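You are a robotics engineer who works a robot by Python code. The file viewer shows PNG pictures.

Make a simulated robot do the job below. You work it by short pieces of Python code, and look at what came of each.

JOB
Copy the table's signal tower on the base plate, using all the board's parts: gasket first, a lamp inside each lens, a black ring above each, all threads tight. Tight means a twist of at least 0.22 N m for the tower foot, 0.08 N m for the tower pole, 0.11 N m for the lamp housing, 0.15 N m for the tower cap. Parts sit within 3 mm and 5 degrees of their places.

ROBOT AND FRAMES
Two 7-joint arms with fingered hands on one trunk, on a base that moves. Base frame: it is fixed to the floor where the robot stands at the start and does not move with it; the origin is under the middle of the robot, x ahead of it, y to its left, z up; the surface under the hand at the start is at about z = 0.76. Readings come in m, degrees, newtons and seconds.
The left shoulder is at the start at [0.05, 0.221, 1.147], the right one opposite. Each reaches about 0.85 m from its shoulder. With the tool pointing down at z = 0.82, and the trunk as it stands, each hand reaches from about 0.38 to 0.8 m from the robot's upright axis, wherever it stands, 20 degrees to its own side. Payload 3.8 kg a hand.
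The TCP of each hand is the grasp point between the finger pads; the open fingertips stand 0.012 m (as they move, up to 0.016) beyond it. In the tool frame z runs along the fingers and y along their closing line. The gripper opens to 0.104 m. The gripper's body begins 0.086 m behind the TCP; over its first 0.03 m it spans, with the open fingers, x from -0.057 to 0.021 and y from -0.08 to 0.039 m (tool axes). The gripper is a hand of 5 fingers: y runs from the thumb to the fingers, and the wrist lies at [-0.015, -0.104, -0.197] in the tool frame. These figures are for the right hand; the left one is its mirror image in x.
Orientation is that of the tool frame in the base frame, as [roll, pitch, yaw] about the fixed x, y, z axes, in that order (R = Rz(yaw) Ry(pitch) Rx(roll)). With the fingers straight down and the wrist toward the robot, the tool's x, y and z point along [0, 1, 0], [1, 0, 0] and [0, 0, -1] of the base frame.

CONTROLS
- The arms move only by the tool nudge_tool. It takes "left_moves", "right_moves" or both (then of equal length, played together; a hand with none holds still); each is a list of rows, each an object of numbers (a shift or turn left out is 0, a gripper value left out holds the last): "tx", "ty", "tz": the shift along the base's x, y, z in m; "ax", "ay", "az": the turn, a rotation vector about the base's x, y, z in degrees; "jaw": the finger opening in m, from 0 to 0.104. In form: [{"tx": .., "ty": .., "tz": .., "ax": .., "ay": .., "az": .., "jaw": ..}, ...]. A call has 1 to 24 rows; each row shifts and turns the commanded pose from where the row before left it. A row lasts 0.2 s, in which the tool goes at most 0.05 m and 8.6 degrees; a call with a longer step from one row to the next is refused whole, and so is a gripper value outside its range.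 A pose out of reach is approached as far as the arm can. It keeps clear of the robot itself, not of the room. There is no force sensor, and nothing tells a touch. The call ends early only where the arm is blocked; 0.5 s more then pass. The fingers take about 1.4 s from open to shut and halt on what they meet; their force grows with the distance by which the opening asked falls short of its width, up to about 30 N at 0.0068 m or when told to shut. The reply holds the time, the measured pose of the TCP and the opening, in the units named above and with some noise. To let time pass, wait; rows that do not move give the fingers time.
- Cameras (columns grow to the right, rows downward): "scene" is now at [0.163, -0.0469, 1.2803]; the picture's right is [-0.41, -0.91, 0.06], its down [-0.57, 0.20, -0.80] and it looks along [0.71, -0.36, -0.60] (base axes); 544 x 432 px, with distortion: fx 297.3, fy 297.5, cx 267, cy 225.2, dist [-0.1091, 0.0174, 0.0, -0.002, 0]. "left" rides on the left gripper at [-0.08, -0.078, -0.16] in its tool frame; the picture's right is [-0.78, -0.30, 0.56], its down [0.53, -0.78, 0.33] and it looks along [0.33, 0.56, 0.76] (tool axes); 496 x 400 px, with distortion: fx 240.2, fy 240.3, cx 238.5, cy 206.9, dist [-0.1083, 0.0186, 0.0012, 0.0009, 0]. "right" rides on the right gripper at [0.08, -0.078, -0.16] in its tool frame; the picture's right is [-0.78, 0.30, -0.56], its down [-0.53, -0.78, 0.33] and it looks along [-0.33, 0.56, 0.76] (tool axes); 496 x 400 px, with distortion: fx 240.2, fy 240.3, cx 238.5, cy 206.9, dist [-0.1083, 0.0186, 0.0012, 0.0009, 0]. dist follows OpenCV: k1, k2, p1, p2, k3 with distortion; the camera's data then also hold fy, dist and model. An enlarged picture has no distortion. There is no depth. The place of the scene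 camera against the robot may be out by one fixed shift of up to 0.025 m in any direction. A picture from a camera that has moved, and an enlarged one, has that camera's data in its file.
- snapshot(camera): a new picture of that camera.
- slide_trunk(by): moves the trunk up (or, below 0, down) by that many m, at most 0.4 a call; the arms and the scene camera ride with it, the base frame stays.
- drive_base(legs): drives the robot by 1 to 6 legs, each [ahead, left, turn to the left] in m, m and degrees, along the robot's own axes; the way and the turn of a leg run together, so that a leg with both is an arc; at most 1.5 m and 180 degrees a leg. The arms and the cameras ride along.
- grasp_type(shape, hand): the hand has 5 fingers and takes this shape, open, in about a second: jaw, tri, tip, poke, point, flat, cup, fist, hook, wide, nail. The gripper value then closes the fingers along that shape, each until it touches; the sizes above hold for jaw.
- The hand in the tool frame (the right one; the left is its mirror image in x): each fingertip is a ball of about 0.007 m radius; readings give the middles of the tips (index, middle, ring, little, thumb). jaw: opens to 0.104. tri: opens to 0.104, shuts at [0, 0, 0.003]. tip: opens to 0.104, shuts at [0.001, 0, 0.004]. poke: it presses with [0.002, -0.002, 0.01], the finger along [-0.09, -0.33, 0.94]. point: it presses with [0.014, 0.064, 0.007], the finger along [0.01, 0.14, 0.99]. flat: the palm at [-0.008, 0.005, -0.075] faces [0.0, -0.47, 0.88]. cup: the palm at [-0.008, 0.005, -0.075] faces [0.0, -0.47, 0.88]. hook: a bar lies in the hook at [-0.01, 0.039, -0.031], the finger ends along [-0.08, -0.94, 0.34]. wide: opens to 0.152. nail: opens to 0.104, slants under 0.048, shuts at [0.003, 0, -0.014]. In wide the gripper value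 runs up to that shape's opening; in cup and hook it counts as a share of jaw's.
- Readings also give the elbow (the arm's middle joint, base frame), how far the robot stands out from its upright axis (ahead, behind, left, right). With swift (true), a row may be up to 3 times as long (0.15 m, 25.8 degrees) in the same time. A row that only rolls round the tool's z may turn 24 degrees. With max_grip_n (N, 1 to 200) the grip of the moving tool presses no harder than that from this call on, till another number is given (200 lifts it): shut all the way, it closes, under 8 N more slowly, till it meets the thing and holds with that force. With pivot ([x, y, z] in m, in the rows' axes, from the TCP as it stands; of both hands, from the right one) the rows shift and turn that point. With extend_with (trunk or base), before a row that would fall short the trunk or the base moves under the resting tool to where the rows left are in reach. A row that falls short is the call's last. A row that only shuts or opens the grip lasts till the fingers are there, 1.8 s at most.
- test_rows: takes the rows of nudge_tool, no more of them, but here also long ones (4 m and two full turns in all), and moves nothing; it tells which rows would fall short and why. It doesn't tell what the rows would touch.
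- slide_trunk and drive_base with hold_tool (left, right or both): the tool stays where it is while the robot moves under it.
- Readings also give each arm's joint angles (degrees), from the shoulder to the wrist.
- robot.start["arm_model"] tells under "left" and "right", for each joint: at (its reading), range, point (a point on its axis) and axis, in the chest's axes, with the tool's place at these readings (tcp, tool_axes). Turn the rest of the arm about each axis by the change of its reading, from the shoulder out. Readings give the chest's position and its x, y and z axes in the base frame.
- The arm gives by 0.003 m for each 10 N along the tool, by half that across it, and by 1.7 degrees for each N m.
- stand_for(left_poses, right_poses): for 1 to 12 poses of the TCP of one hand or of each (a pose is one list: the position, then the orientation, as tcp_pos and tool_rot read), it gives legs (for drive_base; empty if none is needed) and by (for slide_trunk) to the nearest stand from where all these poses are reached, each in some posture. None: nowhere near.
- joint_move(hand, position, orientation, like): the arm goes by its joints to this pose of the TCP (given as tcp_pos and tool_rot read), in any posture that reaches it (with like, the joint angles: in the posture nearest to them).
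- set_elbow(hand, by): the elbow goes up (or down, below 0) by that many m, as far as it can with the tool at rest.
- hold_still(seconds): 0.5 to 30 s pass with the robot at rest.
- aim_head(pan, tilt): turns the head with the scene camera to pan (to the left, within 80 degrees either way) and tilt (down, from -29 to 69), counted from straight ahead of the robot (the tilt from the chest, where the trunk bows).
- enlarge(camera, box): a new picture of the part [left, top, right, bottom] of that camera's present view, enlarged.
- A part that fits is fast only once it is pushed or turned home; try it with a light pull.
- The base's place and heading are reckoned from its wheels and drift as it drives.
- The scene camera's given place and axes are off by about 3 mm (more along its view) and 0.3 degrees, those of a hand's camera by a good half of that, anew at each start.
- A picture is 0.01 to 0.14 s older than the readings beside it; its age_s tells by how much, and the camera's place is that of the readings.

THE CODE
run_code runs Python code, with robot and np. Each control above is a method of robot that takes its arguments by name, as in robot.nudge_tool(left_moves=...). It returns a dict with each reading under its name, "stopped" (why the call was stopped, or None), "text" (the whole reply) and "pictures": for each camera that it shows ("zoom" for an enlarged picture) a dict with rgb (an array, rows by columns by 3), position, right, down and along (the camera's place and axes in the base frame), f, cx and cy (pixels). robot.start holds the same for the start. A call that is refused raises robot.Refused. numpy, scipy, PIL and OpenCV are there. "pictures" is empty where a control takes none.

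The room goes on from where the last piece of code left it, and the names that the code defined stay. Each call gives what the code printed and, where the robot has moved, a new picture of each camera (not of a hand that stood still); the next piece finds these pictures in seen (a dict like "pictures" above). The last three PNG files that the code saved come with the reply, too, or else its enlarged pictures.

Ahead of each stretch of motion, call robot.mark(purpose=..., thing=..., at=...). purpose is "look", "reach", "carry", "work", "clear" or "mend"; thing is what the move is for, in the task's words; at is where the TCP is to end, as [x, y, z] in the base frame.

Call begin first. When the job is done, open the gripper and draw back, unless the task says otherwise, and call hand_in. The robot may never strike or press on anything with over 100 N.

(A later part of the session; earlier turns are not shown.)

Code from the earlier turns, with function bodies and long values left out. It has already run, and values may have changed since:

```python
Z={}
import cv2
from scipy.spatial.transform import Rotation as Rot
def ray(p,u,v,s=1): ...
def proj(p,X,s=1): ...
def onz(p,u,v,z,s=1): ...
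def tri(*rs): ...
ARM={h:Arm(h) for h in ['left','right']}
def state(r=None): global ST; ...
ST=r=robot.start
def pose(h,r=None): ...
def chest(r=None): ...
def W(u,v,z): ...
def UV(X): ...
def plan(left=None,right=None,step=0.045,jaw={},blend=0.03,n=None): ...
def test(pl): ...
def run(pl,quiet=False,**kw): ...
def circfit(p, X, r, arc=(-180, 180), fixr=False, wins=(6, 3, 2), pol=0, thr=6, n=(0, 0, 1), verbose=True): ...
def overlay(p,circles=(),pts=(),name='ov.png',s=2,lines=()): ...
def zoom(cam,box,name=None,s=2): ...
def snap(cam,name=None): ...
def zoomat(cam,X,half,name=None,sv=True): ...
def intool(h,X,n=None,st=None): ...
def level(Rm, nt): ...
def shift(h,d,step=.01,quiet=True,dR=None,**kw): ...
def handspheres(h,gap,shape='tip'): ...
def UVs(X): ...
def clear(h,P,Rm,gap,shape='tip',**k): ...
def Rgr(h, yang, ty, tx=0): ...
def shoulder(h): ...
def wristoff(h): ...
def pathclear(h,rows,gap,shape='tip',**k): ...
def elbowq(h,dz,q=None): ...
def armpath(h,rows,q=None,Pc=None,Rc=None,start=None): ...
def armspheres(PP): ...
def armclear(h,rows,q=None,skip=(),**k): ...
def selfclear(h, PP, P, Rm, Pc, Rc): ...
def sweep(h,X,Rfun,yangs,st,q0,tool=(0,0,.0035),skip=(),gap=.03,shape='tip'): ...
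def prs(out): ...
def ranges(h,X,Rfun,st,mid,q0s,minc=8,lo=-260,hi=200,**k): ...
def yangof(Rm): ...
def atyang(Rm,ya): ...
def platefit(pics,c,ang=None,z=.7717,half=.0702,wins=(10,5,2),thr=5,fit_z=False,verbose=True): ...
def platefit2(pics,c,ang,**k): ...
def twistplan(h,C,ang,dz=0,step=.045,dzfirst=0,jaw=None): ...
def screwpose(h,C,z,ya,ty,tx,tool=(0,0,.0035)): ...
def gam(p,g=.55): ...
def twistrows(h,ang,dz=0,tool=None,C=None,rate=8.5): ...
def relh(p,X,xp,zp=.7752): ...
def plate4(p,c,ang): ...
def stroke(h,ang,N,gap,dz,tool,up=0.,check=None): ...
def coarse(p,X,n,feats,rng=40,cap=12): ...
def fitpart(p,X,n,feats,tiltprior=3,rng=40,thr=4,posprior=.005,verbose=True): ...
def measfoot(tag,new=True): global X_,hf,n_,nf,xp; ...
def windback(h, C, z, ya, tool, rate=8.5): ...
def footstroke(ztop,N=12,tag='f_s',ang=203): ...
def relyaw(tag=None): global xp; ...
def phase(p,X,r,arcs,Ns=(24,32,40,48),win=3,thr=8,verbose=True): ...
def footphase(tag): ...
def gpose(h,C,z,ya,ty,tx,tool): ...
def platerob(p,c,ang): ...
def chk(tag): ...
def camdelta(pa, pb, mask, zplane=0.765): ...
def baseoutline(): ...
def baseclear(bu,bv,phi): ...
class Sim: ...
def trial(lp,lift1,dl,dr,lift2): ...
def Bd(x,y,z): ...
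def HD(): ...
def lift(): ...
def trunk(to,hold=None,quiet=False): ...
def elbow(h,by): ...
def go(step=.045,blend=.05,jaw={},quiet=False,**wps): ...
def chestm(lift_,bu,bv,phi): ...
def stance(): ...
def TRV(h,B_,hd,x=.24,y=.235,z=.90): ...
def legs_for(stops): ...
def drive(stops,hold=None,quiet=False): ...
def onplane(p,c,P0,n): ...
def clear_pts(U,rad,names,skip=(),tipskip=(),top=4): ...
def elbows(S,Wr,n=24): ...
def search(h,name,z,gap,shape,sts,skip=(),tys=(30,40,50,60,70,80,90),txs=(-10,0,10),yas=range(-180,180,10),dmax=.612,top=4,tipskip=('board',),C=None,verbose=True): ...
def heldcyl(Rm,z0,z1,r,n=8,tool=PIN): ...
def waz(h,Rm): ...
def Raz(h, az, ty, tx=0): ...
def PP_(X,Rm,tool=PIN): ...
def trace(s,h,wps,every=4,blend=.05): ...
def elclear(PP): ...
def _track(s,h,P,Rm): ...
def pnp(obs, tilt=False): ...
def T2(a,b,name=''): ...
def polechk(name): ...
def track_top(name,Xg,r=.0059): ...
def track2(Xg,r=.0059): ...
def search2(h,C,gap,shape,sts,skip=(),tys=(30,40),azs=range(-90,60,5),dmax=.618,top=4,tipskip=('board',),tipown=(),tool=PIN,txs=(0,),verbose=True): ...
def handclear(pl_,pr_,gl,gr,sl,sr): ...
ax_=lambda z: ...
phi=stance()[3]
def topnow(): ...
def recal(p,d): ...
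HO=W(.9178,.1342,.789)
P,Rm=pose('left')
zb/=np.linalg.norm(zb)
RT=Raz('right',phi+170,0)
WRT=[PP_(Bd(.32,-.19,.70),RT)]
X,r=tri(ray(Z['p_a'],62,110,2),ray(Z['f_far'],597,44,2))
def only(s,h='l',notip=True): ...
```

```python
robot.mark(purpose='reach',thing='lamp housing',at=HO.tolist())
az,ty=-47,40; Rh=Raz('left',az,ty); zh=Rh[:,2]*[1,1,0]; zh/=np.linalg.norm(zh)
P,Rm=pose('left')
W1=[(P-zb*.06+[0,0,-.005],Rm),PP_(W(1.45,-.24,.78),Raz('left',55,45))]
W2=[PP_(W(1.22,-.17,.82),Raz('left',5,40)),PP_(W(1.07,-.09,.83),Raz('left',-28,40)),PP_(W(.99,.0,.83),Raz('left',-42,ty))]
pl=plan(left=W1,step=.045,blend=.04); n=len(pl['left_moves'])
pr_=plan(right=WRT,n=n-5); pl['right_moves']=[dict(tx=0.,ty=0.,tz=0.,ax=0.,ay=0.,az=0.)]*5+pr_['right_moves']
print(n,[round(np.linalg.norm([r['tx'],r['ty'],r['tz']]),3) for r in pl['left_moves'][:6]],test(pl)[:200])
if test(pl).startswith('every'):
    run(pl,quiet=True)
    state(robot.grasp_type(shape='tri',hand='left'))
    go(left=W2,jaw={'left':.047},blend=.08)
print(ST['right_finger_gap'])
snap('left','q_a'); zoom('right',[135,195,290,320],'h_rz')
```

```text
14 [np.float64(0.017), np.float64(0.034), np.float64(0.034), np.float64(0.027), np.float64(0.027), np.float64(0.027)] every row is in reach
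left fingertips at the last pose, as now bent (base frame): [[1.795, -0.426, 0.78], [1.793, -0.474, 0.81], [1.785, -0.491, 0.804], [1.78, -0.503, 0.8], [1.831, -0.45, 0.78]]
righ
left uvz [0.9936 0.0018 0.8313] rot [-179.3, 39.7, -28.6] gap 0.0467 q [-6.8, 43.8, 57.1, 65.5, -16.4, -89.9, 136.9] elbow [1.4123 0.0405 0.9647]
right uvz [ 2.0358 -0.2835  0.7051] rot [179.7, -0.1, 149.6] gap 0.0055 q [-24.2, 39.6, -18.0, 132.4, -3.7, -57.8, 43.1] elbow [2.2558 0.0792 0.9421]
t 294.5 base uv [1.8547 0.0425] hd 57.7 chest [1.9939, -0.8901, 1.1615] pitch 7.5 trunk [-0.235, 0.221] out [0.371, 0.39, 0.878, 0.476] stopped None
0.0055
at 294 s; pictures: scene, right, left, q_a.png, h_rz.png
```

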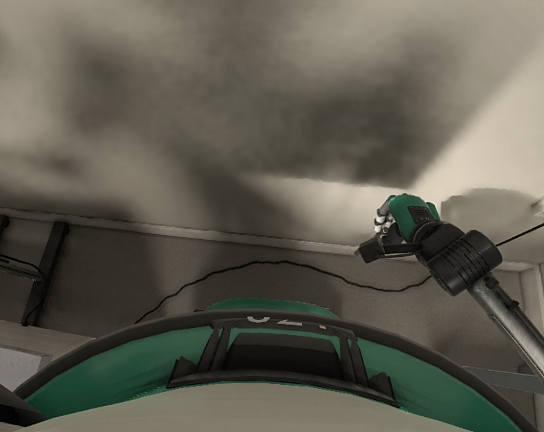

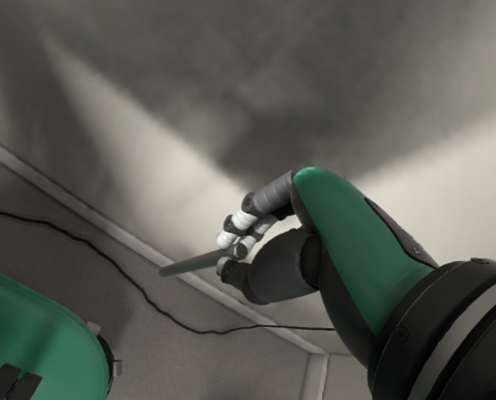

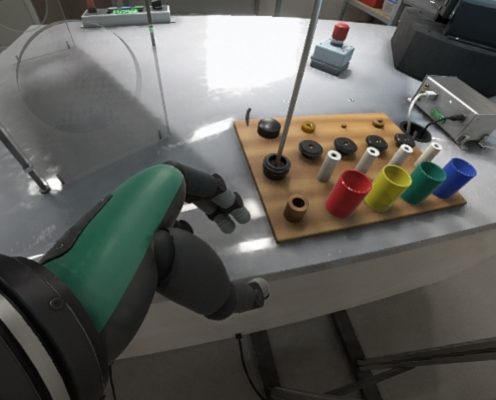

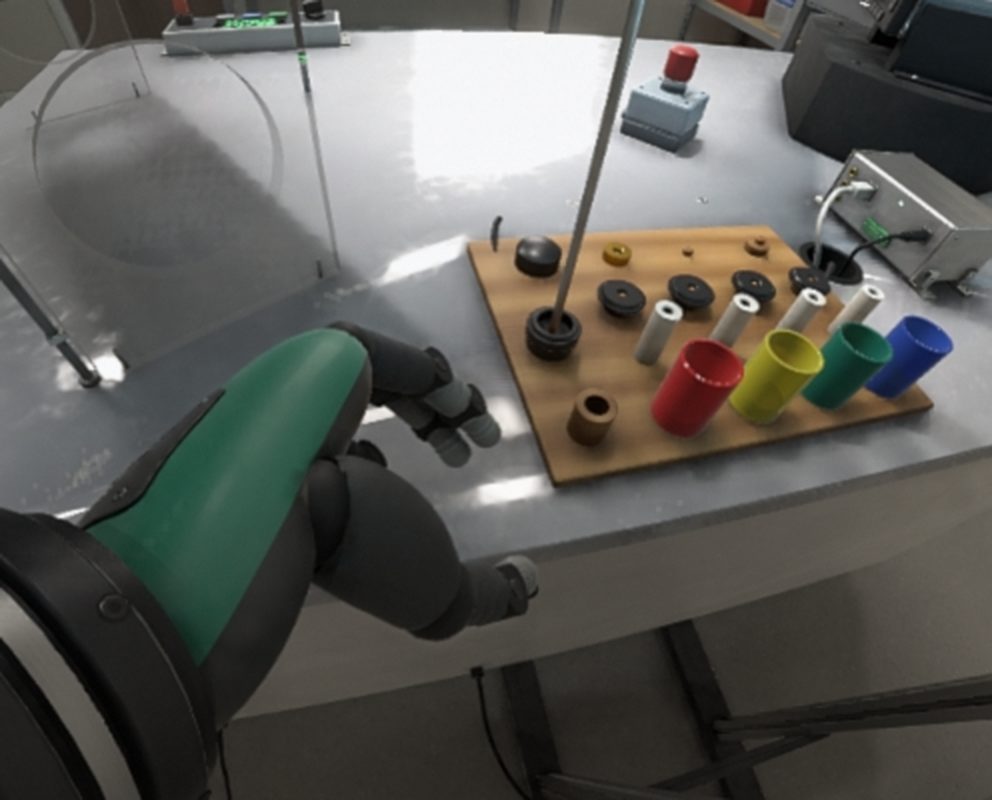

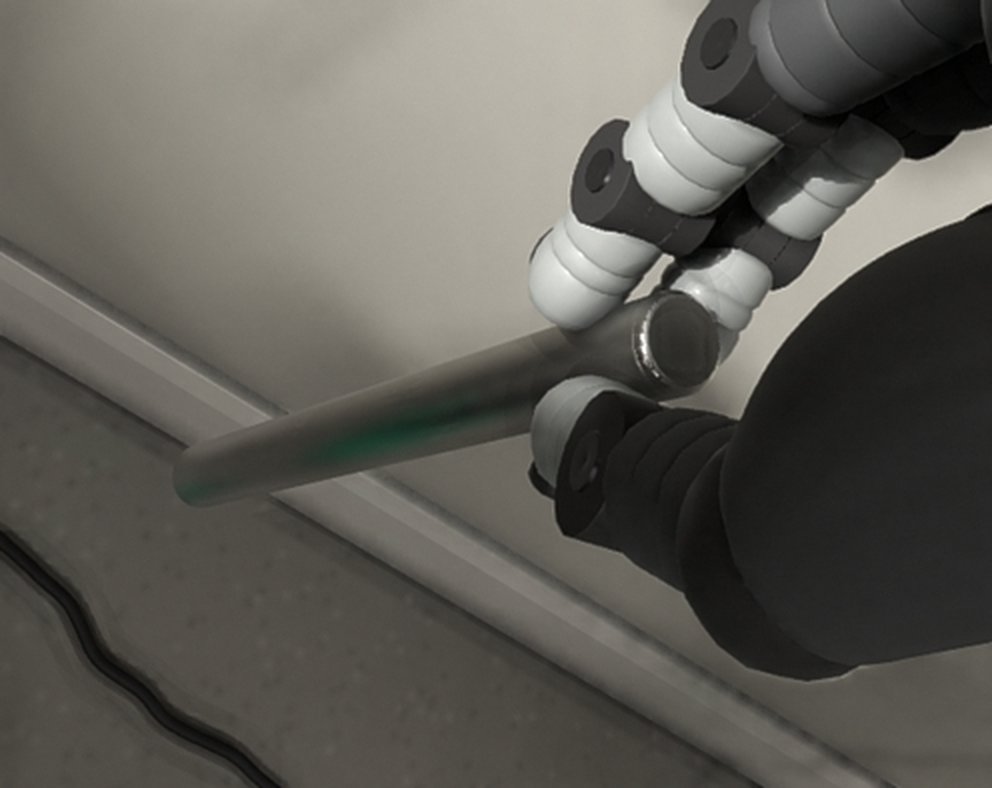

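```python
s=Sim(gap=.047,shape='tri',skip=('housing',)); s.trunk('tr',-.09,hold=('left',)); s.rep(3); s.elbow('el','left',-.2); only(s).rep(3)
trunk(-.09,hold='left')
Pc,Rc=chest(); z0=ST['left_elbow'][2]
s=Sim(gap=.047,shape='tri',skip=('housing',)); s.elbow('el','left',-.2); zb_=(lambda a:(a[0]+a[1]@ARM['left'].fk(s.q['left'],True)[2][3]))(chestm(*s.st)); print('bottom',UV(zb_),z0)
elbow('left',round(float(zb_[2]-z0-.01),3))
zoomat('left',HO,.035,'q_b'); zoomat('left',W(.87,.14,.79),.1,'q_c')
```

```text
err 0.0001 [(21.8, 'audio', 'r', 'elbow', 'tr'), (44.8, 'screen', 'l', 'shoulder', 'tr'), (50.8, 'table', 'l', 'elbow', 'tr')]
   left [ -10.   47.   71.   78.  -11. -100.  126.] el uv [1.4  0.04 0.88] body [0.02 0.45]
   right [-27.  40. -15. 139.  -8. -57.  45.] el uv [2.26 0.08 0.86] body [-0.05 -0.4 ]
  err 0.0000 [(22.3, 'table', 'l', 'elbow', 'el'), (61.4, 'cord', '', 'base', 'el'), (76.3, 'dash', 'l', 'fore', 'el')]
   left [ 24.  40.  77.  78. -44. -89. 105.] el uv [ 1.42 -0.07  0.84] body [0.12 0.43]
   right [-27.  40. -15. 139.  -8. -57.  45.] el uv [2.26 0.08 0.86] body [-0.05 -0.4 ]
left uvz [0.9931 0.0007 0.8327] rot [-179.3, 39.7, -28.7] gap 0.0467 q [-10.9, 47.7, 70.9, 78.3, -10.0, -100.2, 126.5] elbow [1.4006 0.0386 0.8835]
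right uvz [ 2.0364 -0.2837  0.6046] rot [179.8, -0.2, 149.6] gap 0.0055 q [-30.3, 25.3, -8.9, 139.0, -5.7, -54.9, 27.9] elbow [2.1991 0.1174 0.8361]
t 296.7 base uv [1.8546 0.0425] hd 57.7 chest [2.014, -0.8589, 1.0547] pitch 15.5 trunk [-0.135, 0.321] out [0.372, 0.39, 0.878, 0.409] stopped None
bottom [ 1.42   -0.0681  0.8409] 0.8835
left [18.5, 41.0, 75.2, 78.2, -38.8, -91.9, 108.6] [ 1.4163 -0.0478  0.8428] None
at 298 s; pictures: scene, right, q_b.png, q_c.png
```

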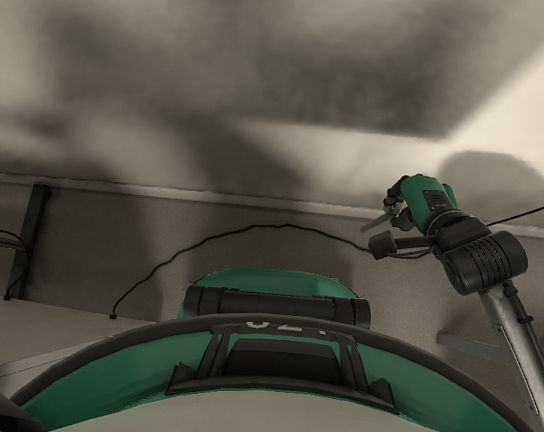

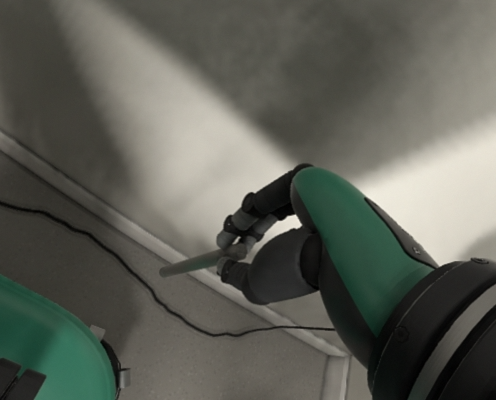

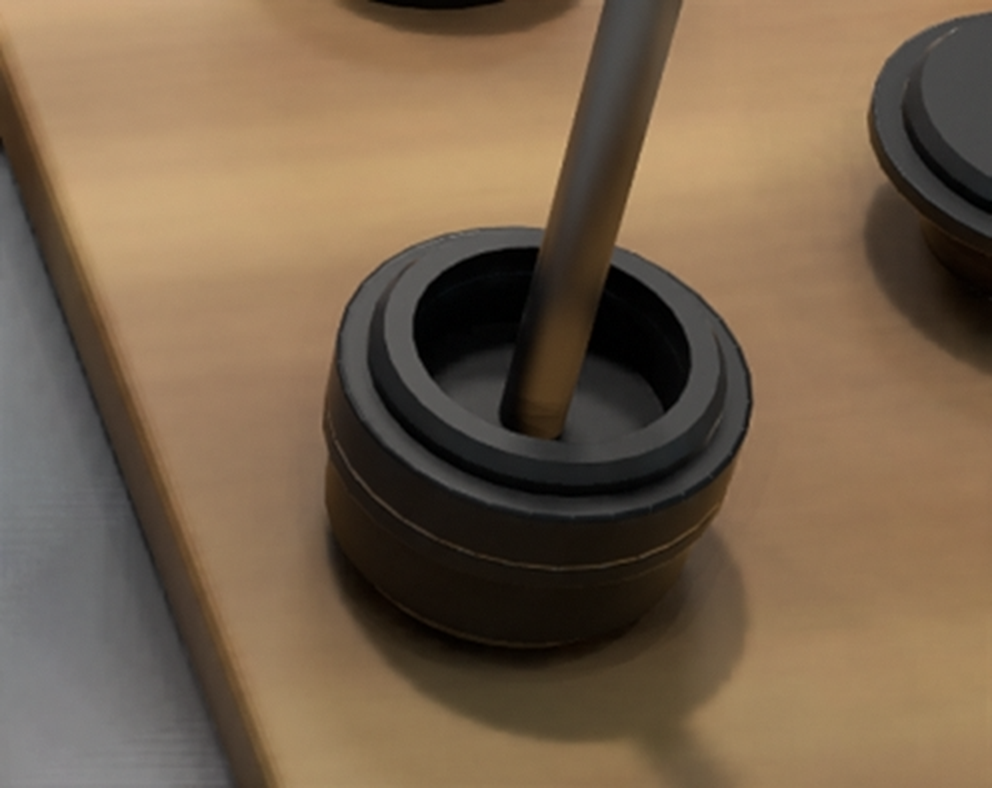

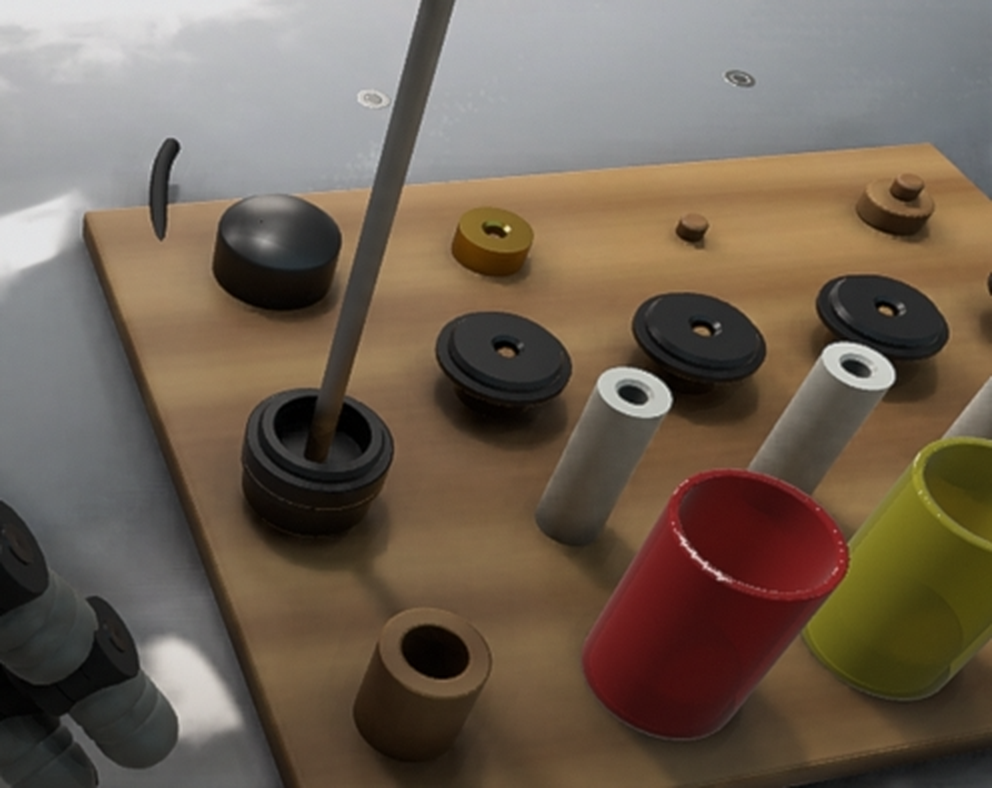

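```python
pb=Z['q_b']
X=T2(('q_b',552,344),('p_f',354,297),'housing top'); T2(('q_b',552,344),('p_c',226,252),'housing top')
for nm,a,b in [('ring4',('q_c',508,348),('p_f',508,235)),('ring3',('q_c',705,327),('p_f',652,238)),('brass',('q_c',495,229),('p_f',526,124)),('lamp4',('q_c',634,392),('p_g',630,392)),('lamp3',('q_c',858,366),('p_f',736,316)),('red',('q_c',760,535),('p_f',630,461)),('sock',('q_c',435,653),('p_c',463,522))]: T2(a,b,nm)
g=gam('q_b',.5)
Xh,rh=circfit(g,onz(pb,552,344,.7975,2),.012,wins=(6,3,2))
for nm,c in [('spig top front',(560,462)),('spig base front',(555,494)),('body top front',(552,519)),('band',(545,570)),('band2',(545,585)),('bottom',(535,645)),('floor back',(560,350))]:
    o,d=ray(pb,*c,2); print(nm,[(round(rr*2000,1),round(float((o+d*((np.linalg.norm((Xh-o)[:2])-rr)/np.linalg.norm(d[:2])))[2]),4)) for rr in (.014,.015,.016,.017,.0183)])
overlay(g,circles=[(Xh,rh),(Xh,.0145),(Xh-[0,0,.003],.016),(Xh-[0,0,.003],.0183),(Xh-[0,0,.011],.0183),(Xh-[0,0,.0245],.016),(Xh-[0,0,.009],.012),(Xh-[0,0,.009],.003)],name='ov.png')
```

```text
housing top [0.9167 0.1324 0.7979] [1.9, 1.9]
housing top [0.9084 0.1449 0.7862] [1.1, 1.1]
ring4 [0.8523 0.1632 0.7906] [1.7, 1.7]
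ring3 [0.7936 0.1627 0.7918] [1.4, 1.4]
brass [0.8276 0.224  0.7834] [1.0, 1.0]
lamp4 [0.8523 0.1139 0.819 ] [2.4, 2.4]
lamp3 [0.7926 0.114  0.8188] [1.6, 1.6]
red [0.8502 0.0643 0.8233] [2.1, 2.1]
sock [0.9077 0.0708 0.7894] [2.0, 2.0]
circle [0.9147 0.1321 0.7975] dia 23.96 n 76 mad 0.03
spig top front [(28.0, 0.7974), (30.0, 0.7983), (32.0, 0.7992), (34.0, 0.8002), (36.6, 0.8014)]
spig base front [(28.0, 0.7938), (30.0, 0.7947), (32.0, 0.7956), (34.0, 0.7966), (36.6, 0.7978)]
body top front [(28.0, 0.7909), (30.0, 0.7919), (32.0, 0.7928), (34.0, 0.7938), (36.6, 0.795)]
band [(28.0, 0.7849), (30.0, 0.7859), (32.0, 0.7869), (34.0, 0.7879), (36.6, 0.7891)]
band2 [(28.0, 0.7832), (30.0, 0.7842), (32.0, 0.7852), (34.0, 0.7862), (36.6, 0.7874)]
bottom [(28.0, 0.7758), (30.0, 0.7768), (32.0, 0.7778), (34.0, 0.7789), (36.6, 0.7802)]
floor back [(28.0, 0.8091), (30.0, 0.81), (32.0, 0.8109), (34.0, 0.8117), (36.6, 0.8129)]
at 298 s; pictures: ov.png
```

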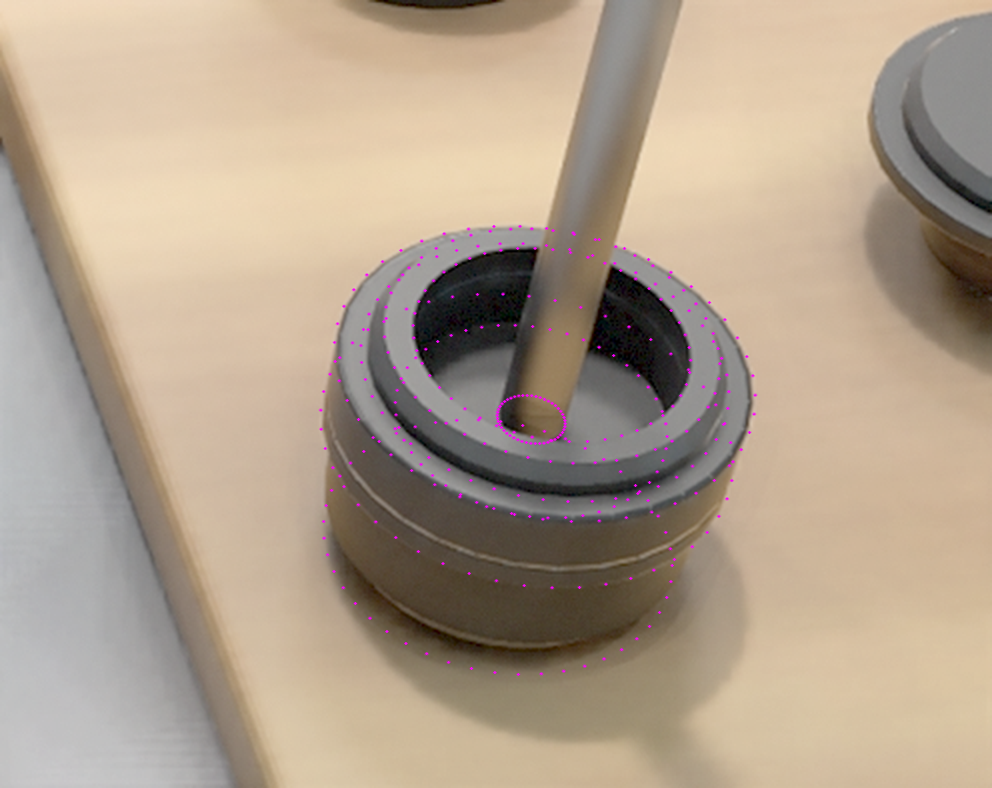

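```python
HO=W(.9155,.1325,.7888); TPH=np.array([0,0,.003])
for az,ty in [(-47,40),(-46,37),(-45,35)]:
    Rh=Raz('left',az,ty); zh=Rh[:,2]*[1,1,0]; zh/=np.linalg.norm(zh)
    s=Sim(gap=.047,shape='tri',skip=('housing',)); s.arms('g',left=[PP_(HO-zh*.065+[0,0,.025],Rh),PP_(HO-zh*.035+[0,0,.004],Rh),PP_(HO,Rh)]); s.arms('up',left=[PP_(HO+[0,0,.015],Rh)]); only(s).rep(5)
az,ty=-46,37; Rh=Raz('left',az,ty); zh=Rh[:,2]*[1,1,0]; zh/=np.linalg.norm(zh)
go(left=[PP_(HO-zh*.068+[0,0,.025],Rh,TPH),PP_(HO-zh*.035+[0,0,.005],Rh,TPH)],step=.03)
zoomat('left',HO-zh*.012,.045,'q_d')
```

```text
err 0.0001 [(7.3, 'polesock', 'l', 'thumb', 'g'), (24.1, 'dash', 'l', 'fore', 'up'), (61.4, 'cord', '', 'base', 'g'), (71.1, 'hood', 'l', 'palm', 'g'), (77.5, 'screen', 'l', 'shoulder', 'g')]
   left [  8.  60.  93.  39. -39. -71. 115.] el uv [ 1.36 -0.01  0.92] body [0.07 0.49]
   right [-30.  25.  -9. 139.  -6. -55.  28.] el uv [2.2  0.12 0.84] body [-0.08 -0.34]
  err 0.0001 [(8.2, 'polesock', 'l', 'thumb', 'g'), (17.4, 'dash', 'l', 'fore', 'up'), (61.4, 'cord', '', 'base', 'g'), (69.3, 'hood', 'l', 'palm', 'g'), (77.5, 'screen', 'l', 'shoulder', 'g')]
   left [  7.  61.  95.  38. -38. -71. 111.] el uv [ 1.36 -0.01  0.93] body [0.07 0.49]
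   right [-30.  25.  -9. 139.  -6. -55.  28.] el uv [2.2  0.12 0.84] body [-0.08 -0.34]
  err 0.0001 [(8.9, 'polesock', 'l', 'thumb', 'g'), (12.8, 'dash', 'l', 'fore', 'up'), (39.6, 'hood', 'l', 'wrist', 'g'), (61.4, 'cord', '', 'base', 'g'), (77.5, 'screen', 'l', 'shoulder', 'g')]
   left [  6.  62.  96.  38. -36. -71. 107.] el uv [ 1.36 -0.01  0.93] body [0.07 0.49]
   right [-30.  25.  -9. 139.  -6. -55.  28.] el uv [2.2  0.12 0.84] body [-0.08 -0.34]
left uvz [0.9525 0.1302 0.7958] rot [179.6, 37.2, -26.9] gap 0.0467 q [9.9, 49.1, 93.7, 57.8, -38.0, -76.5, 105.5] elbow [ 1.3912 -0.0104  0.8761]
right uvz [ 2.0364 -0.2837  0.6041] rot [179.8, -0.2, 149.6] gap 0.006 q [-30.2, 25.3, -9.0, 138.8, -5.6, -54.8, 27.9] elbow [2.1991 0.1174 0.8361]
t 299.9 base uv [1.8547 0.0425] hd 57.7 chest [2.0139, -0.8593, 1.0549] pitch 15.5 trunk [-0.135, 0.321] out [0.372, 0.39, 0.921, 0.409] stopped None
at 300 s; pictures: scene, left, q_d.png
```

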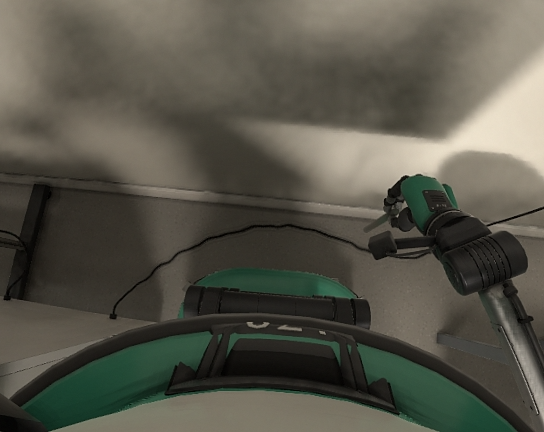

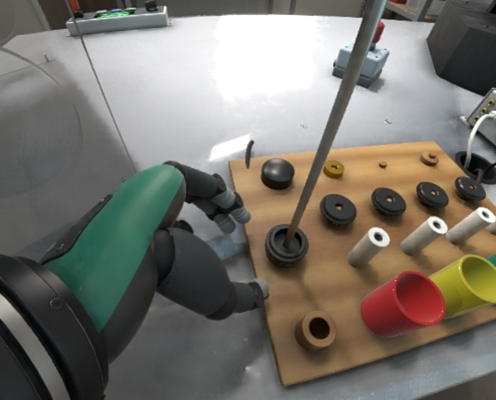

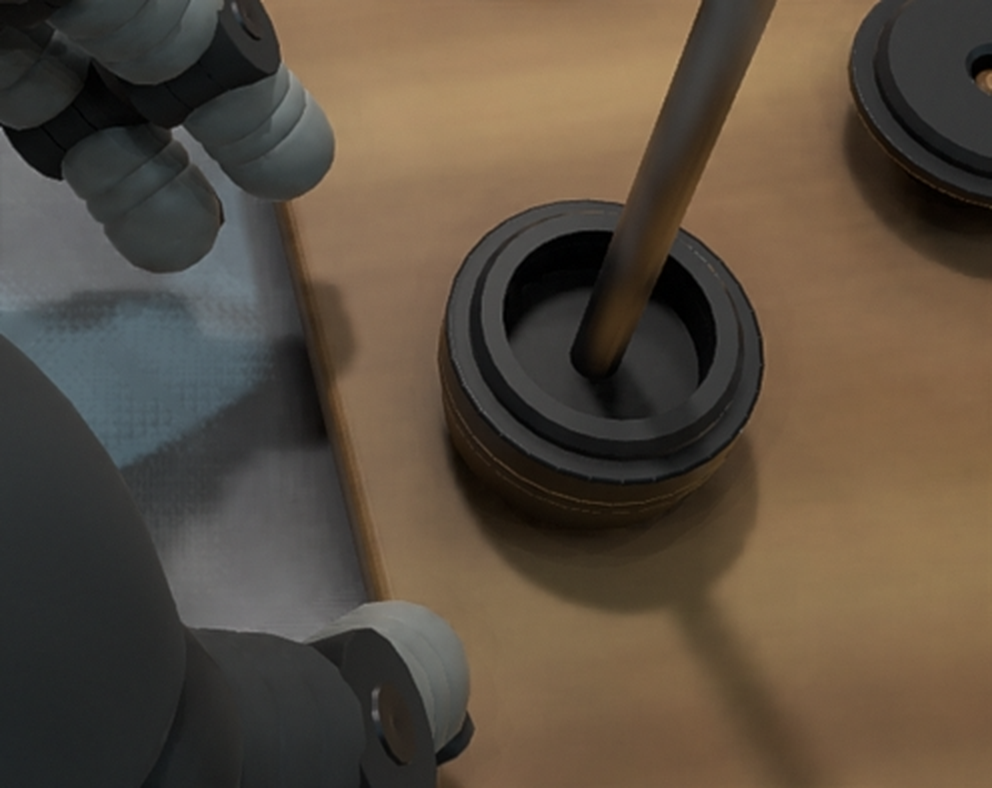

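```python
MNT={}
for h in ('left','right'):
    A=[];B=[]
    for k,p in Z.items():
        if p.get('cam')==h and 'raw' in p and 'ST' in p:
            P,Rm=pose(h,p['ST']); A.append(Rm.T@(p['raw'][0]-P)); B.append(Rm.T@p['raw'][1])
    A=np.array(A); m=np.median(A,0); ok=np.linalg.norm(A-m,axis=1)<.004; RR=Rot.from_matrix(np.array(B)[ok]); Rm_=RR.mean()
    MNT[h]=(A[ok].mean(0),Rm_.as_matrix()); print(h,ok.sum(),len(A),MNT[h][0],'sd mm',(A[ok].std(0)*1e3).round(2),'rot sd',np.degrees((RR*Rm_.inv()).as_rotvec().std(0)).round(3))
def picpose(p):
    p=Z[p] if isinstance(p,str) else p; c,Rc=MNT[p['cam']]; Rm=p['raw'][1]@Rc.T; return p['raw'][0]-Rm@c,Rm
def tipsov(p,h=None,extra=(),name='ov.png',pts=(),idx=(0,1,4)):
    p=Z[p] if isinstance(p,str) else p; h=h or p['cam']; P,Rm=picpose(p) if h==p['cam'] else pose(h); T=P+np.array(ST[h+'_fingertips'])@Rm.T
    overlay(p,circles=[(T[i],.007,(T[i]-p['position'])/np.linalg.norm(T[i]-p['position'])) for i in idx]+list(extra),pts=pts,name=name)
g=gam('q_d',.5); X=T2(('q_b',552,344),('q_d',611,326),'top')
Xd,rd=circfit(g,onz(g,611,326,.7975,2),.012,wins=(6,3,2))
Xd2,rd2=circfit(g,Xd-[0,0,.0025],.018,wins=(4,3,2),arc=(-180,180))
print(picpose('q_d')[0]-pose('left')[0], ST['left_fingertips'])
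tipsov(g,extra=[(Xd,rd),(Xd2,rd2)])
```

```text
left 85 85 [-0.0798 -0.0779 -0.1607] sd mm [1.15 0.84 0.86] rot sd [0.088 0.074 0.104]
right 5 5 [ 0.0796 -0.0777 -0.1595] sd mm [1.24 0.14 0.55] rot sd [0.057 0.071 0.133]
top [0.9143 0.1326 0.7968] [0.1, 0.1]
circle [0.9145 0.1328 0.7975] dia 23.82 n 77 mad 0.02
circle [0.9145 0.1328 0.795 ] dia 35.69 n 82 mad 0.06
[-0.0002  0.0001  0.0015] [[-0.0086, 0.0311, 0.0034], [0.0088, 0.0306, 0.004], [0.0249, -0.0071, -0.0558], [0.037, -0.0083, -0.062], [-0.0008, -0.0302, 0.0036]]
at 300 s; pictures: ov.png
```

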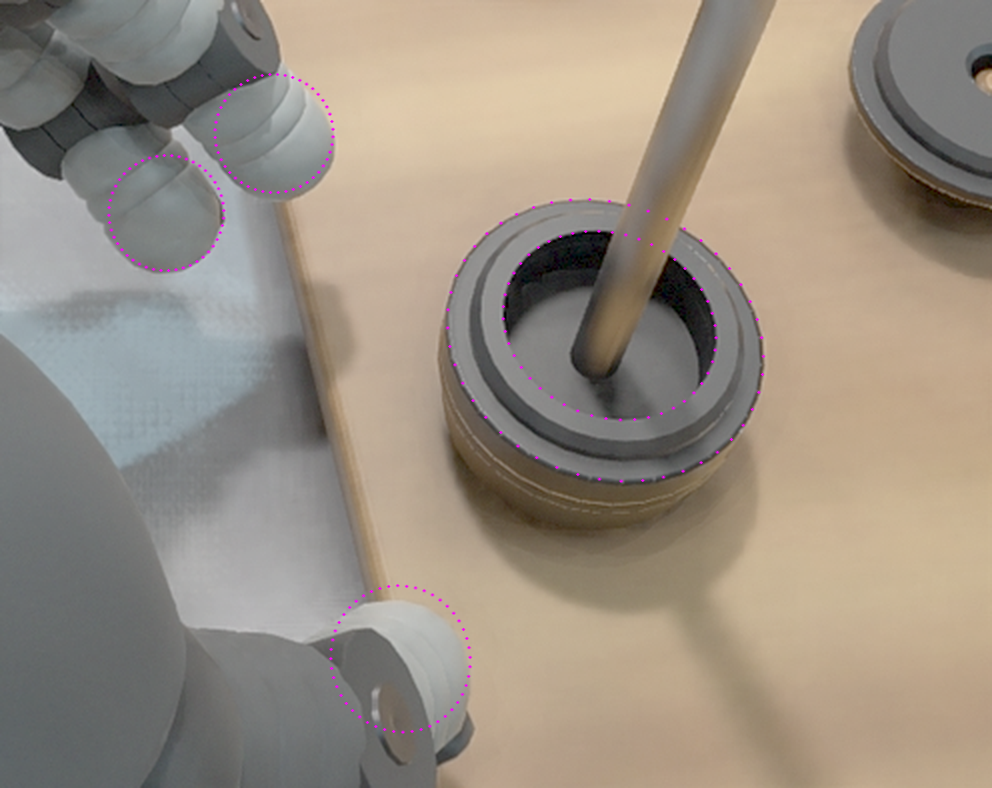

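```python
Mx=np.diag([-1.,1,1]); MNT['right']=(Mx@MNT['left'][0],Mx@MNT['left'][1]@Mx)
def sync(*hs):
    for h in hs or ('left','right'):
        p=snap(h); P,Rm=picpose(p); d=P-np.array(ST[h+'_tcp_pos'])
        if np.linalg.norm(d)>.006: print('sync far',h,d)
        ST[h+'_tcp_pos']=P.tolist(); ST[h+'_tool_rot']=Rot.from_matrix(Rm).as_euler('xyz',degrees=True).tolist()
sync()
HO=W(.9143,.1330,.7878)
go(left=[PP_(HO,Rh,TPH)],step=.018,quiet=True); sync('left')
print('reached',UV(pose('left')[0]+pose('left')[1]@TPH))
p=zoomat('left',HO,.045,'q_e',sv=False); g=gam(p,.5)
Xd,rd=circfit(g,W(.9143,.133,.7963),.012,wins=(10,5,3,2)); print('top in tool',intool('left',Xd)[0],'pinch',intool('left',Xd-[0,0,.0085])[0])
tipsov(g,extra=[(Xd,rd)])
```

```text
reached [0.9151 0.1319 0.7885]
circle [0.9137 0.1322 0.7963] dia 23.95 n 66 mad 0.03
top in tool [-0.0059  0.0002 -0.0023] pinch [-0.0008  0.0001  0.0044]
at 301 s; pictures: scene, left, ov.png
```

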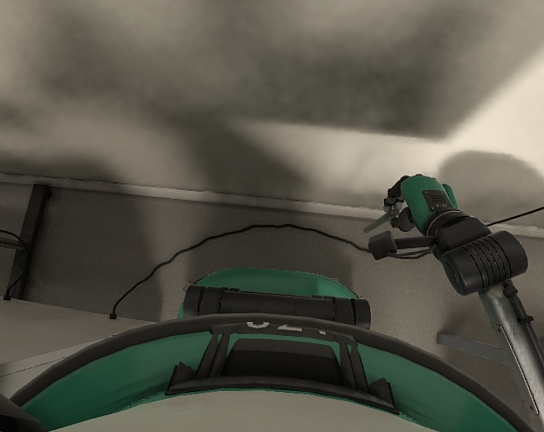

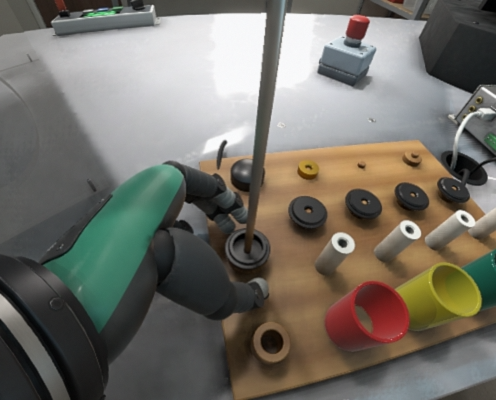

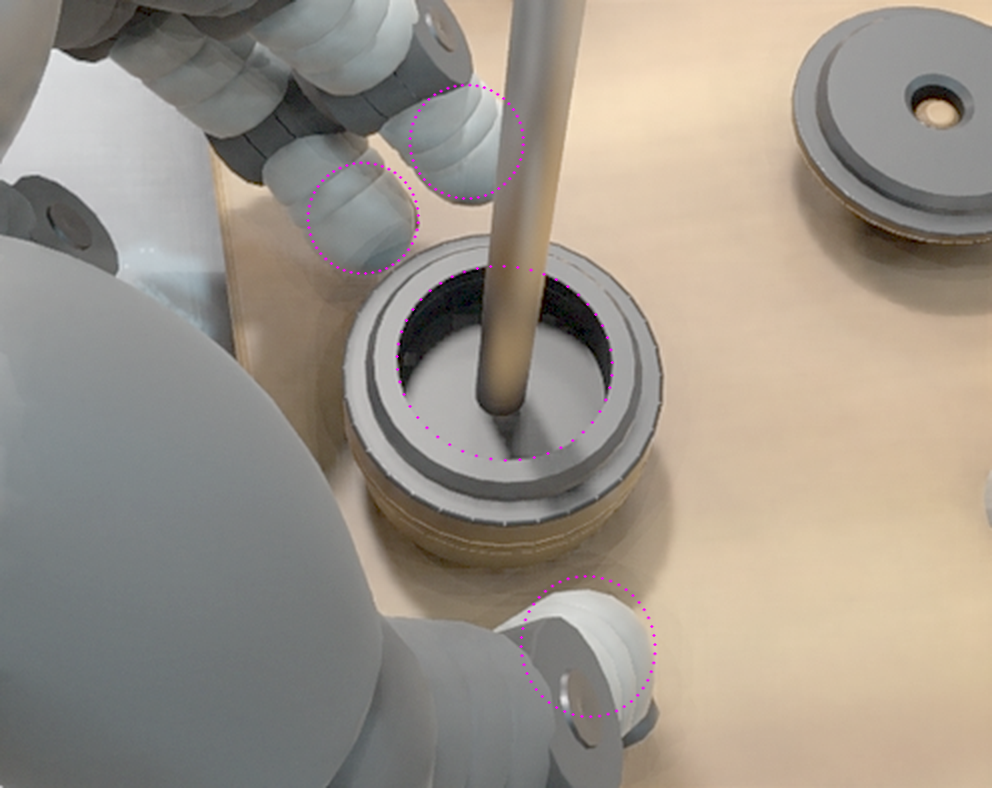

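```python
d=zh*.0012+[0,0,-.0006]
r=robot.nudge_tool(left_moves=[dict(tx=float(d[0]),ty=float(d[1]),tz=float(d[2])),dict(jaw=0.)],max_grip_n=7); state(r); print(r['left_finger_gap'],r['left_fingertips'],r['stopped'])
HF=[(0,.012,(-180,180)),(-.0025,.01795,(-180,180))]
def rodline(p,X0,n0,hs,r=.003,win=25,verbose=True):
    # centre-line pixels of a rod (mean of its two outlines) at heights hs along (X0,n0)
    g=cv2.GaussianBlur(p['rgb'].astype(float),(0,0),.7); out=[]
    from scipy.ndimage import map_coordinates
    H,Wd=g.shape[:2]
    for h_ in hs:
        X=X0+n0*h_; c=proj(p,X)[0]; t=proj(p,X+n0*.002)[0]-c; t/=np.linalg.norm(t); nr=np.array([-t[1],t[0]])
        v=X-p['position']; s_=np.cross(n0,v); s_/=np.linalg.norm(s_); w=abs((proj(p,X+s_*r)[0]-proj(p,X-s_*r)[0])@nr)
        ss=np.arange(-win-w/2-3,win+w/2+3,.25); pts=c+np.outer(ss,nr)
        if pts.min()<4 or pts[:,0].max()>Wd-5 or pts[:,1].max()>H-5: continue
        I=np.mean([[map_coordinates(g[...,k],(pts+t*j)[:,::-1].T,order=1) for k in range(3)] for j in (-3,-1.5,0,1.5,3)],0); G=np.linalg.norm(np.gradient(I,axis=1),axis=0)*4
        best=(0,)
        for ww in np.arange(w*.88,w*1.12,.25):
            k=int(round(ww*4)); sc=np.sqrt(G[:-k]*G[k:]); i=sc.argmax()
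            if sc[i]>best[0]: best=(sc[i],(ss[i]+ss[i+k])/2,k/4)
        out.append((h_,*(c+nr*best[1]),best[0],best[1],best[2]/w))
    out=np.array(out)
    if verbose: print(out.round(2))
    return out
def houchk(name,X=None):
    sync('left'); P,Rm=pose('left'); p=zoomat('left',P,.045,name,sv=False); g=gam(p,.5)
    X,n=fitpart(g,P+Rm@HT[0] if X is None else X,Rm@HT[1],HF,tiltprior=4,rng=20)
    print('t',ST['time'],'gap',ST['left_finger_gap'],'top in tool',(intool('left',X)[0]*1e3).round(1),'n',(Rm.T@n).round(3)); return g,X,n
HT=[intool('left',Xd)[0],pose('left')[1].T@[0,0,1.]]
g,X,n=houchk('q_f'); tipsov(g,extra=[(X,.012,n),(X-n*.0025,.018,n)],name='a.png')
snap('left','q_g')
```

```text
0.0302 [[-0.009, 0.022, 0.0043], [0.0084, 0.0221, 0.0038], [0.0256, -0.0075, -0.0608], [0.0363, -0.0069, -0.0653], [-0.0007, -0.0243, 0.0031]] None
axisfit [0.9141 0.1312 0.7955] tilt(u,v) deg [ 0.3 -0.2] n 122 mad px 0.19
t 302.8 gap 0.0302 top in tool [-5.7 -1.5 -3.2] n [-0.595  0.002 -0.804]
at 303 s; pictures: scene, left, a.png, q_g.png
```

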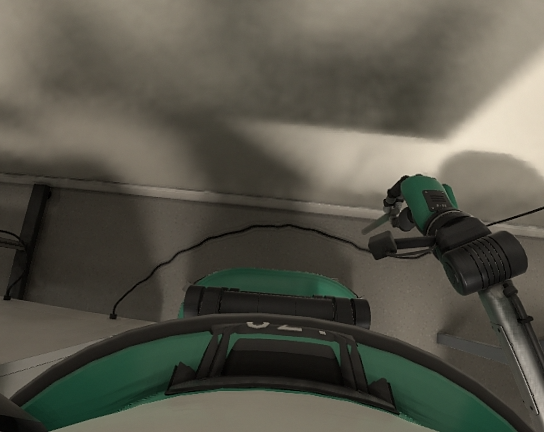

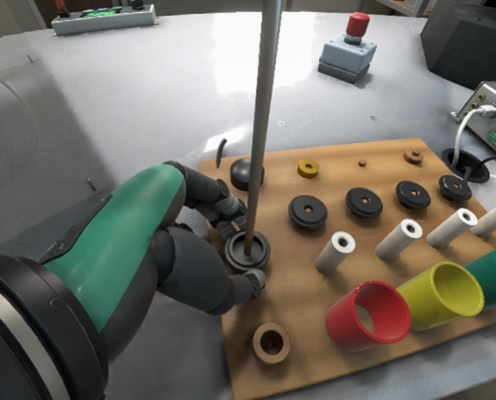

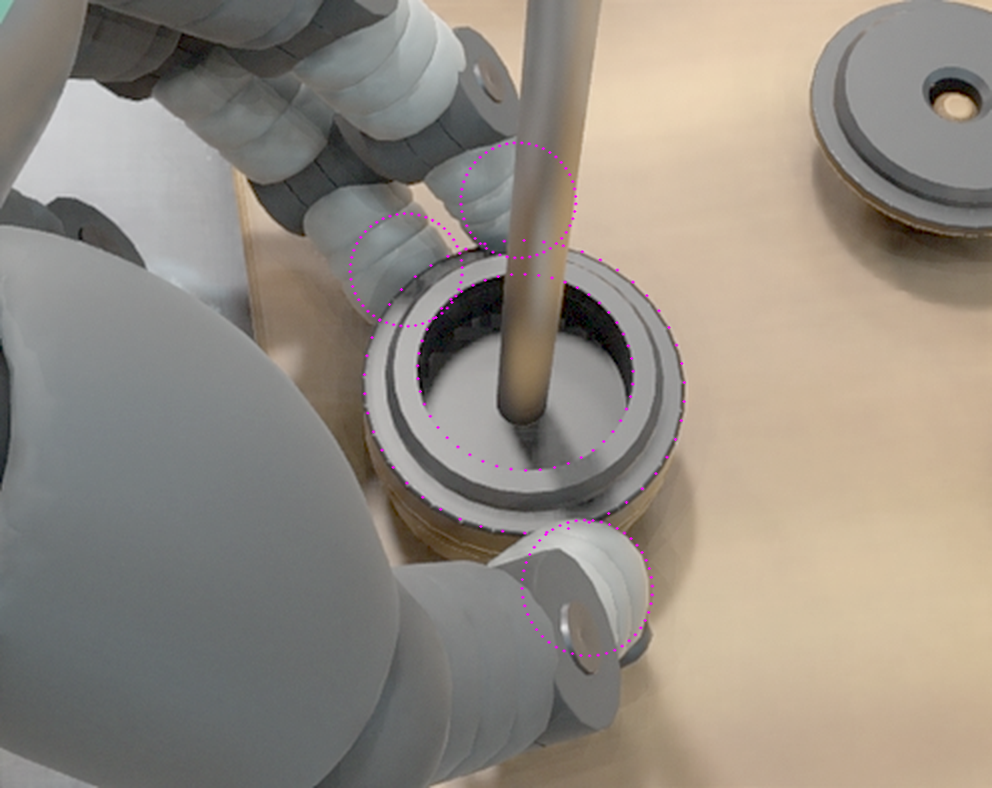

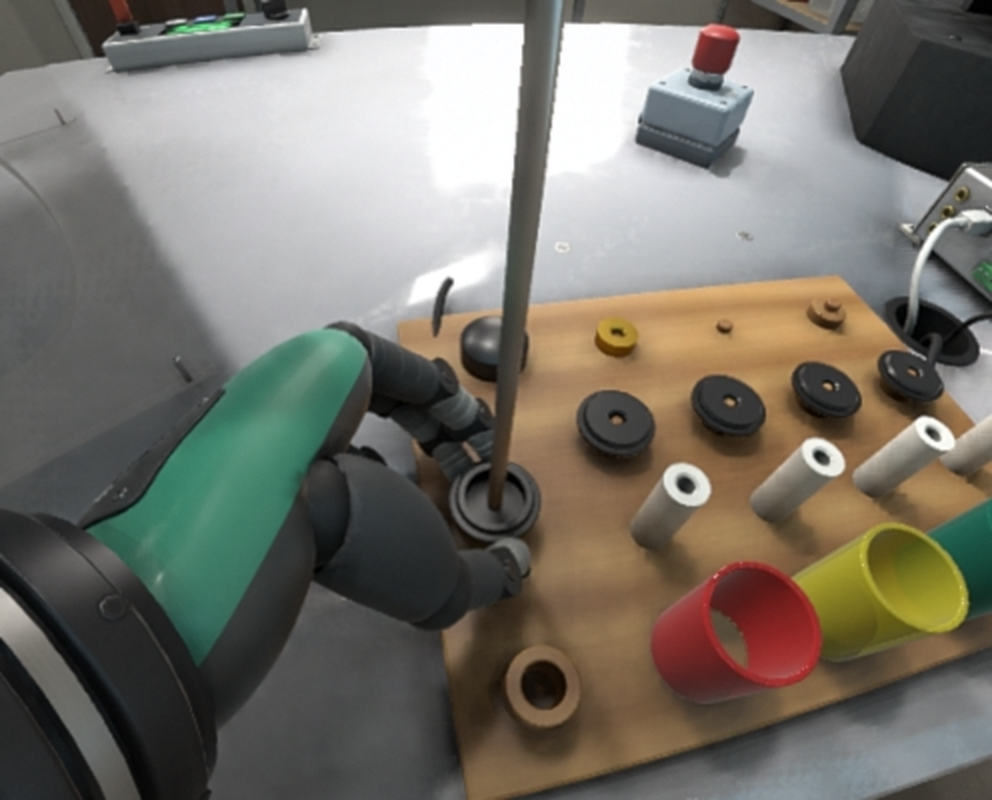

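```python
robot.mark(purpose='carry',thing='lamp housing',at=W(.2447,.187,.97).tolist())
HT=[intool('left',X)[0],pose('left')[1].T@n]
def rodtilt(X,n):
    p=snap('left'); o=rodline(p,X,n,np.linspace(.02,.13,6),win=10,verbose=False); print('rod px offsets',o[:,4].round(1),'width',o[:,5].round(2)); return p,o
rodtilt(X,n)
r=robot.nudge_tool(left_moves=[dict(jaw=0.),dict(tz=.0015),dict(tz=.002)],max_grip_n=11); state(r)
g,X,n=houchk('q_f'); rodtilt(X,np.array([0,0,1.]))
state(robot.hold_still(seconds=2))
g,X,n=houchk('q_f'); rodtilt(X,np.array([0,0,1.])); tipsov(g,extra=[(X,.012,n),(X-n*.0025,.018,n)],name='a.png')
```

```text
rod px offsets [12.4 -0.1 -0.2  1.1  0.4  0.9] width [1.1  0.88 0.96 1.1  0.98 0.95]
axisfit [0.9138 0.1294 0.7969] tilt(u,v) deg [-0.1  0.7] n 123 mad px 0.17
t 304.0 gap 0.0292 top in tool [-5.3 -1.  -3.2] n [-0.6    0.016 -0.8  ]
rod px offsets [13.3 -1.4 -0.8  0.4 -1.1 -1.3] width [0.89 1.12 0.94 1.11 0.95 0.93]
axisfit [0.9134 0.1292 0.7977] tilt(u,v) deg [-1.2  1.7] n 128 mad px 0.17
t 306.0 gap 0.0306 top in tool [-6.1 -1.6 -3.7] n [-0.617  0.032 -0.786]
rod px offsets [-6.2  0.   0.2  0.6  1.2  2.3] width [0.95 0.9  0.94 0.98 0.92 0.89]
at 306 s; pictures: scene, a.png
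```

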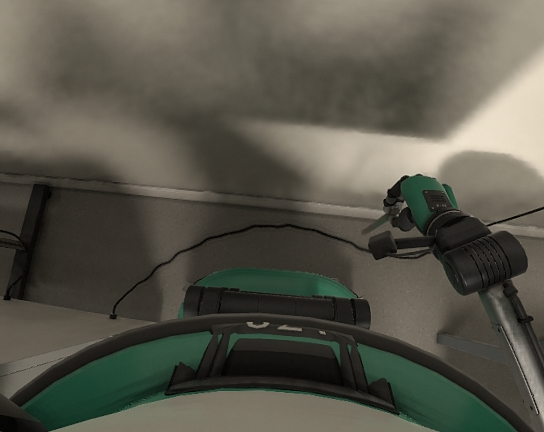

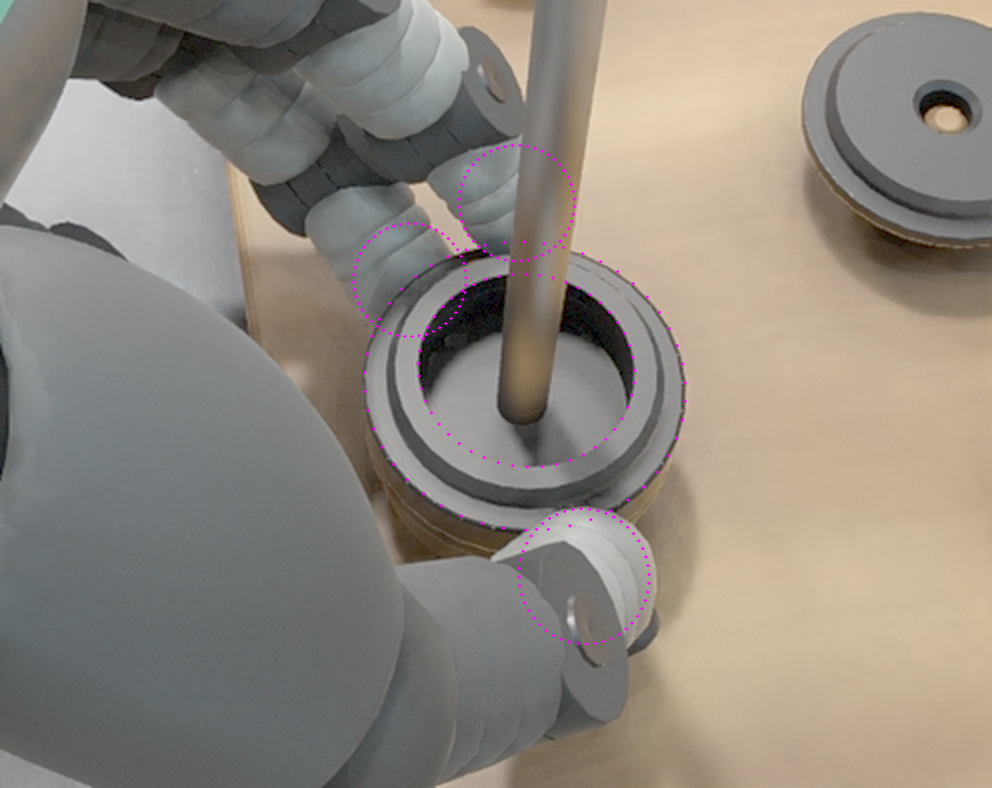

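```python
for k in range(3):
    state(robot.hold_still(seconds=2))
    g,X,n=houchk('q_f'); rodtilt(X,np.array([0,0,1.]))
print(ST['left_fingertips'])
tipsov(g,extra=[(X,.012,n),(X-n*.0025,.018,n)],name='a.png')
```

```text
axisfit [0.9142 0.1291 0.797 ] tilt(u,v) deg [-0.3  0.9] n 120 mad px 0.18
t 308.0 gap 0.0297 top in tool [-5.  -1.3 -3.4] n [-0.604  0.02  -0.796]
rod px offsets [11.5 -1.7 -0.3  0.9 -0.6 -0.6] width [0.95 1.12 0.94 1.11 0.95 0.93]
axisfit [0.9146 0.1289 0.7964] tilt(u,v) deg [ 0.9 -0.5] n 120 mad px 0.24
t 310.0 gap 0.0302 top in tool [-4.4 -1.6 -3.4] n [-0.585 -0.002 -0.811]
rod px offsets [12.  -1.1 -1.8 -2.5 -3.9 -5.2] width [0.95 0.93 0.94 1.   0.98 1.  ]
axisfit [0.9142 0.1286 0.7969] tilt(u,v) deg [0.1 0.2] n 120 mad px 0.22
t 312.0 gap 0.0294 top in tool [-5.  -1.8 -3.5] n [-0.597  0.009 -0.802]
rod px offsets [12.4 -0.3 -1.3 -0.1 -2.1 -2.5] width [0.92 0.88 0.99 1.1  0.98 0.97]
[[-0.0094, 0.0211, 0.0042], [0.0075, 0.0211, 0.0043], [0.0257, -0.004, -0.0657], [0.0366, -0.006, -0.0708], [-0.0002, -0.023, 0.0029]]
at 312 s; pictures: scene, a.png
```

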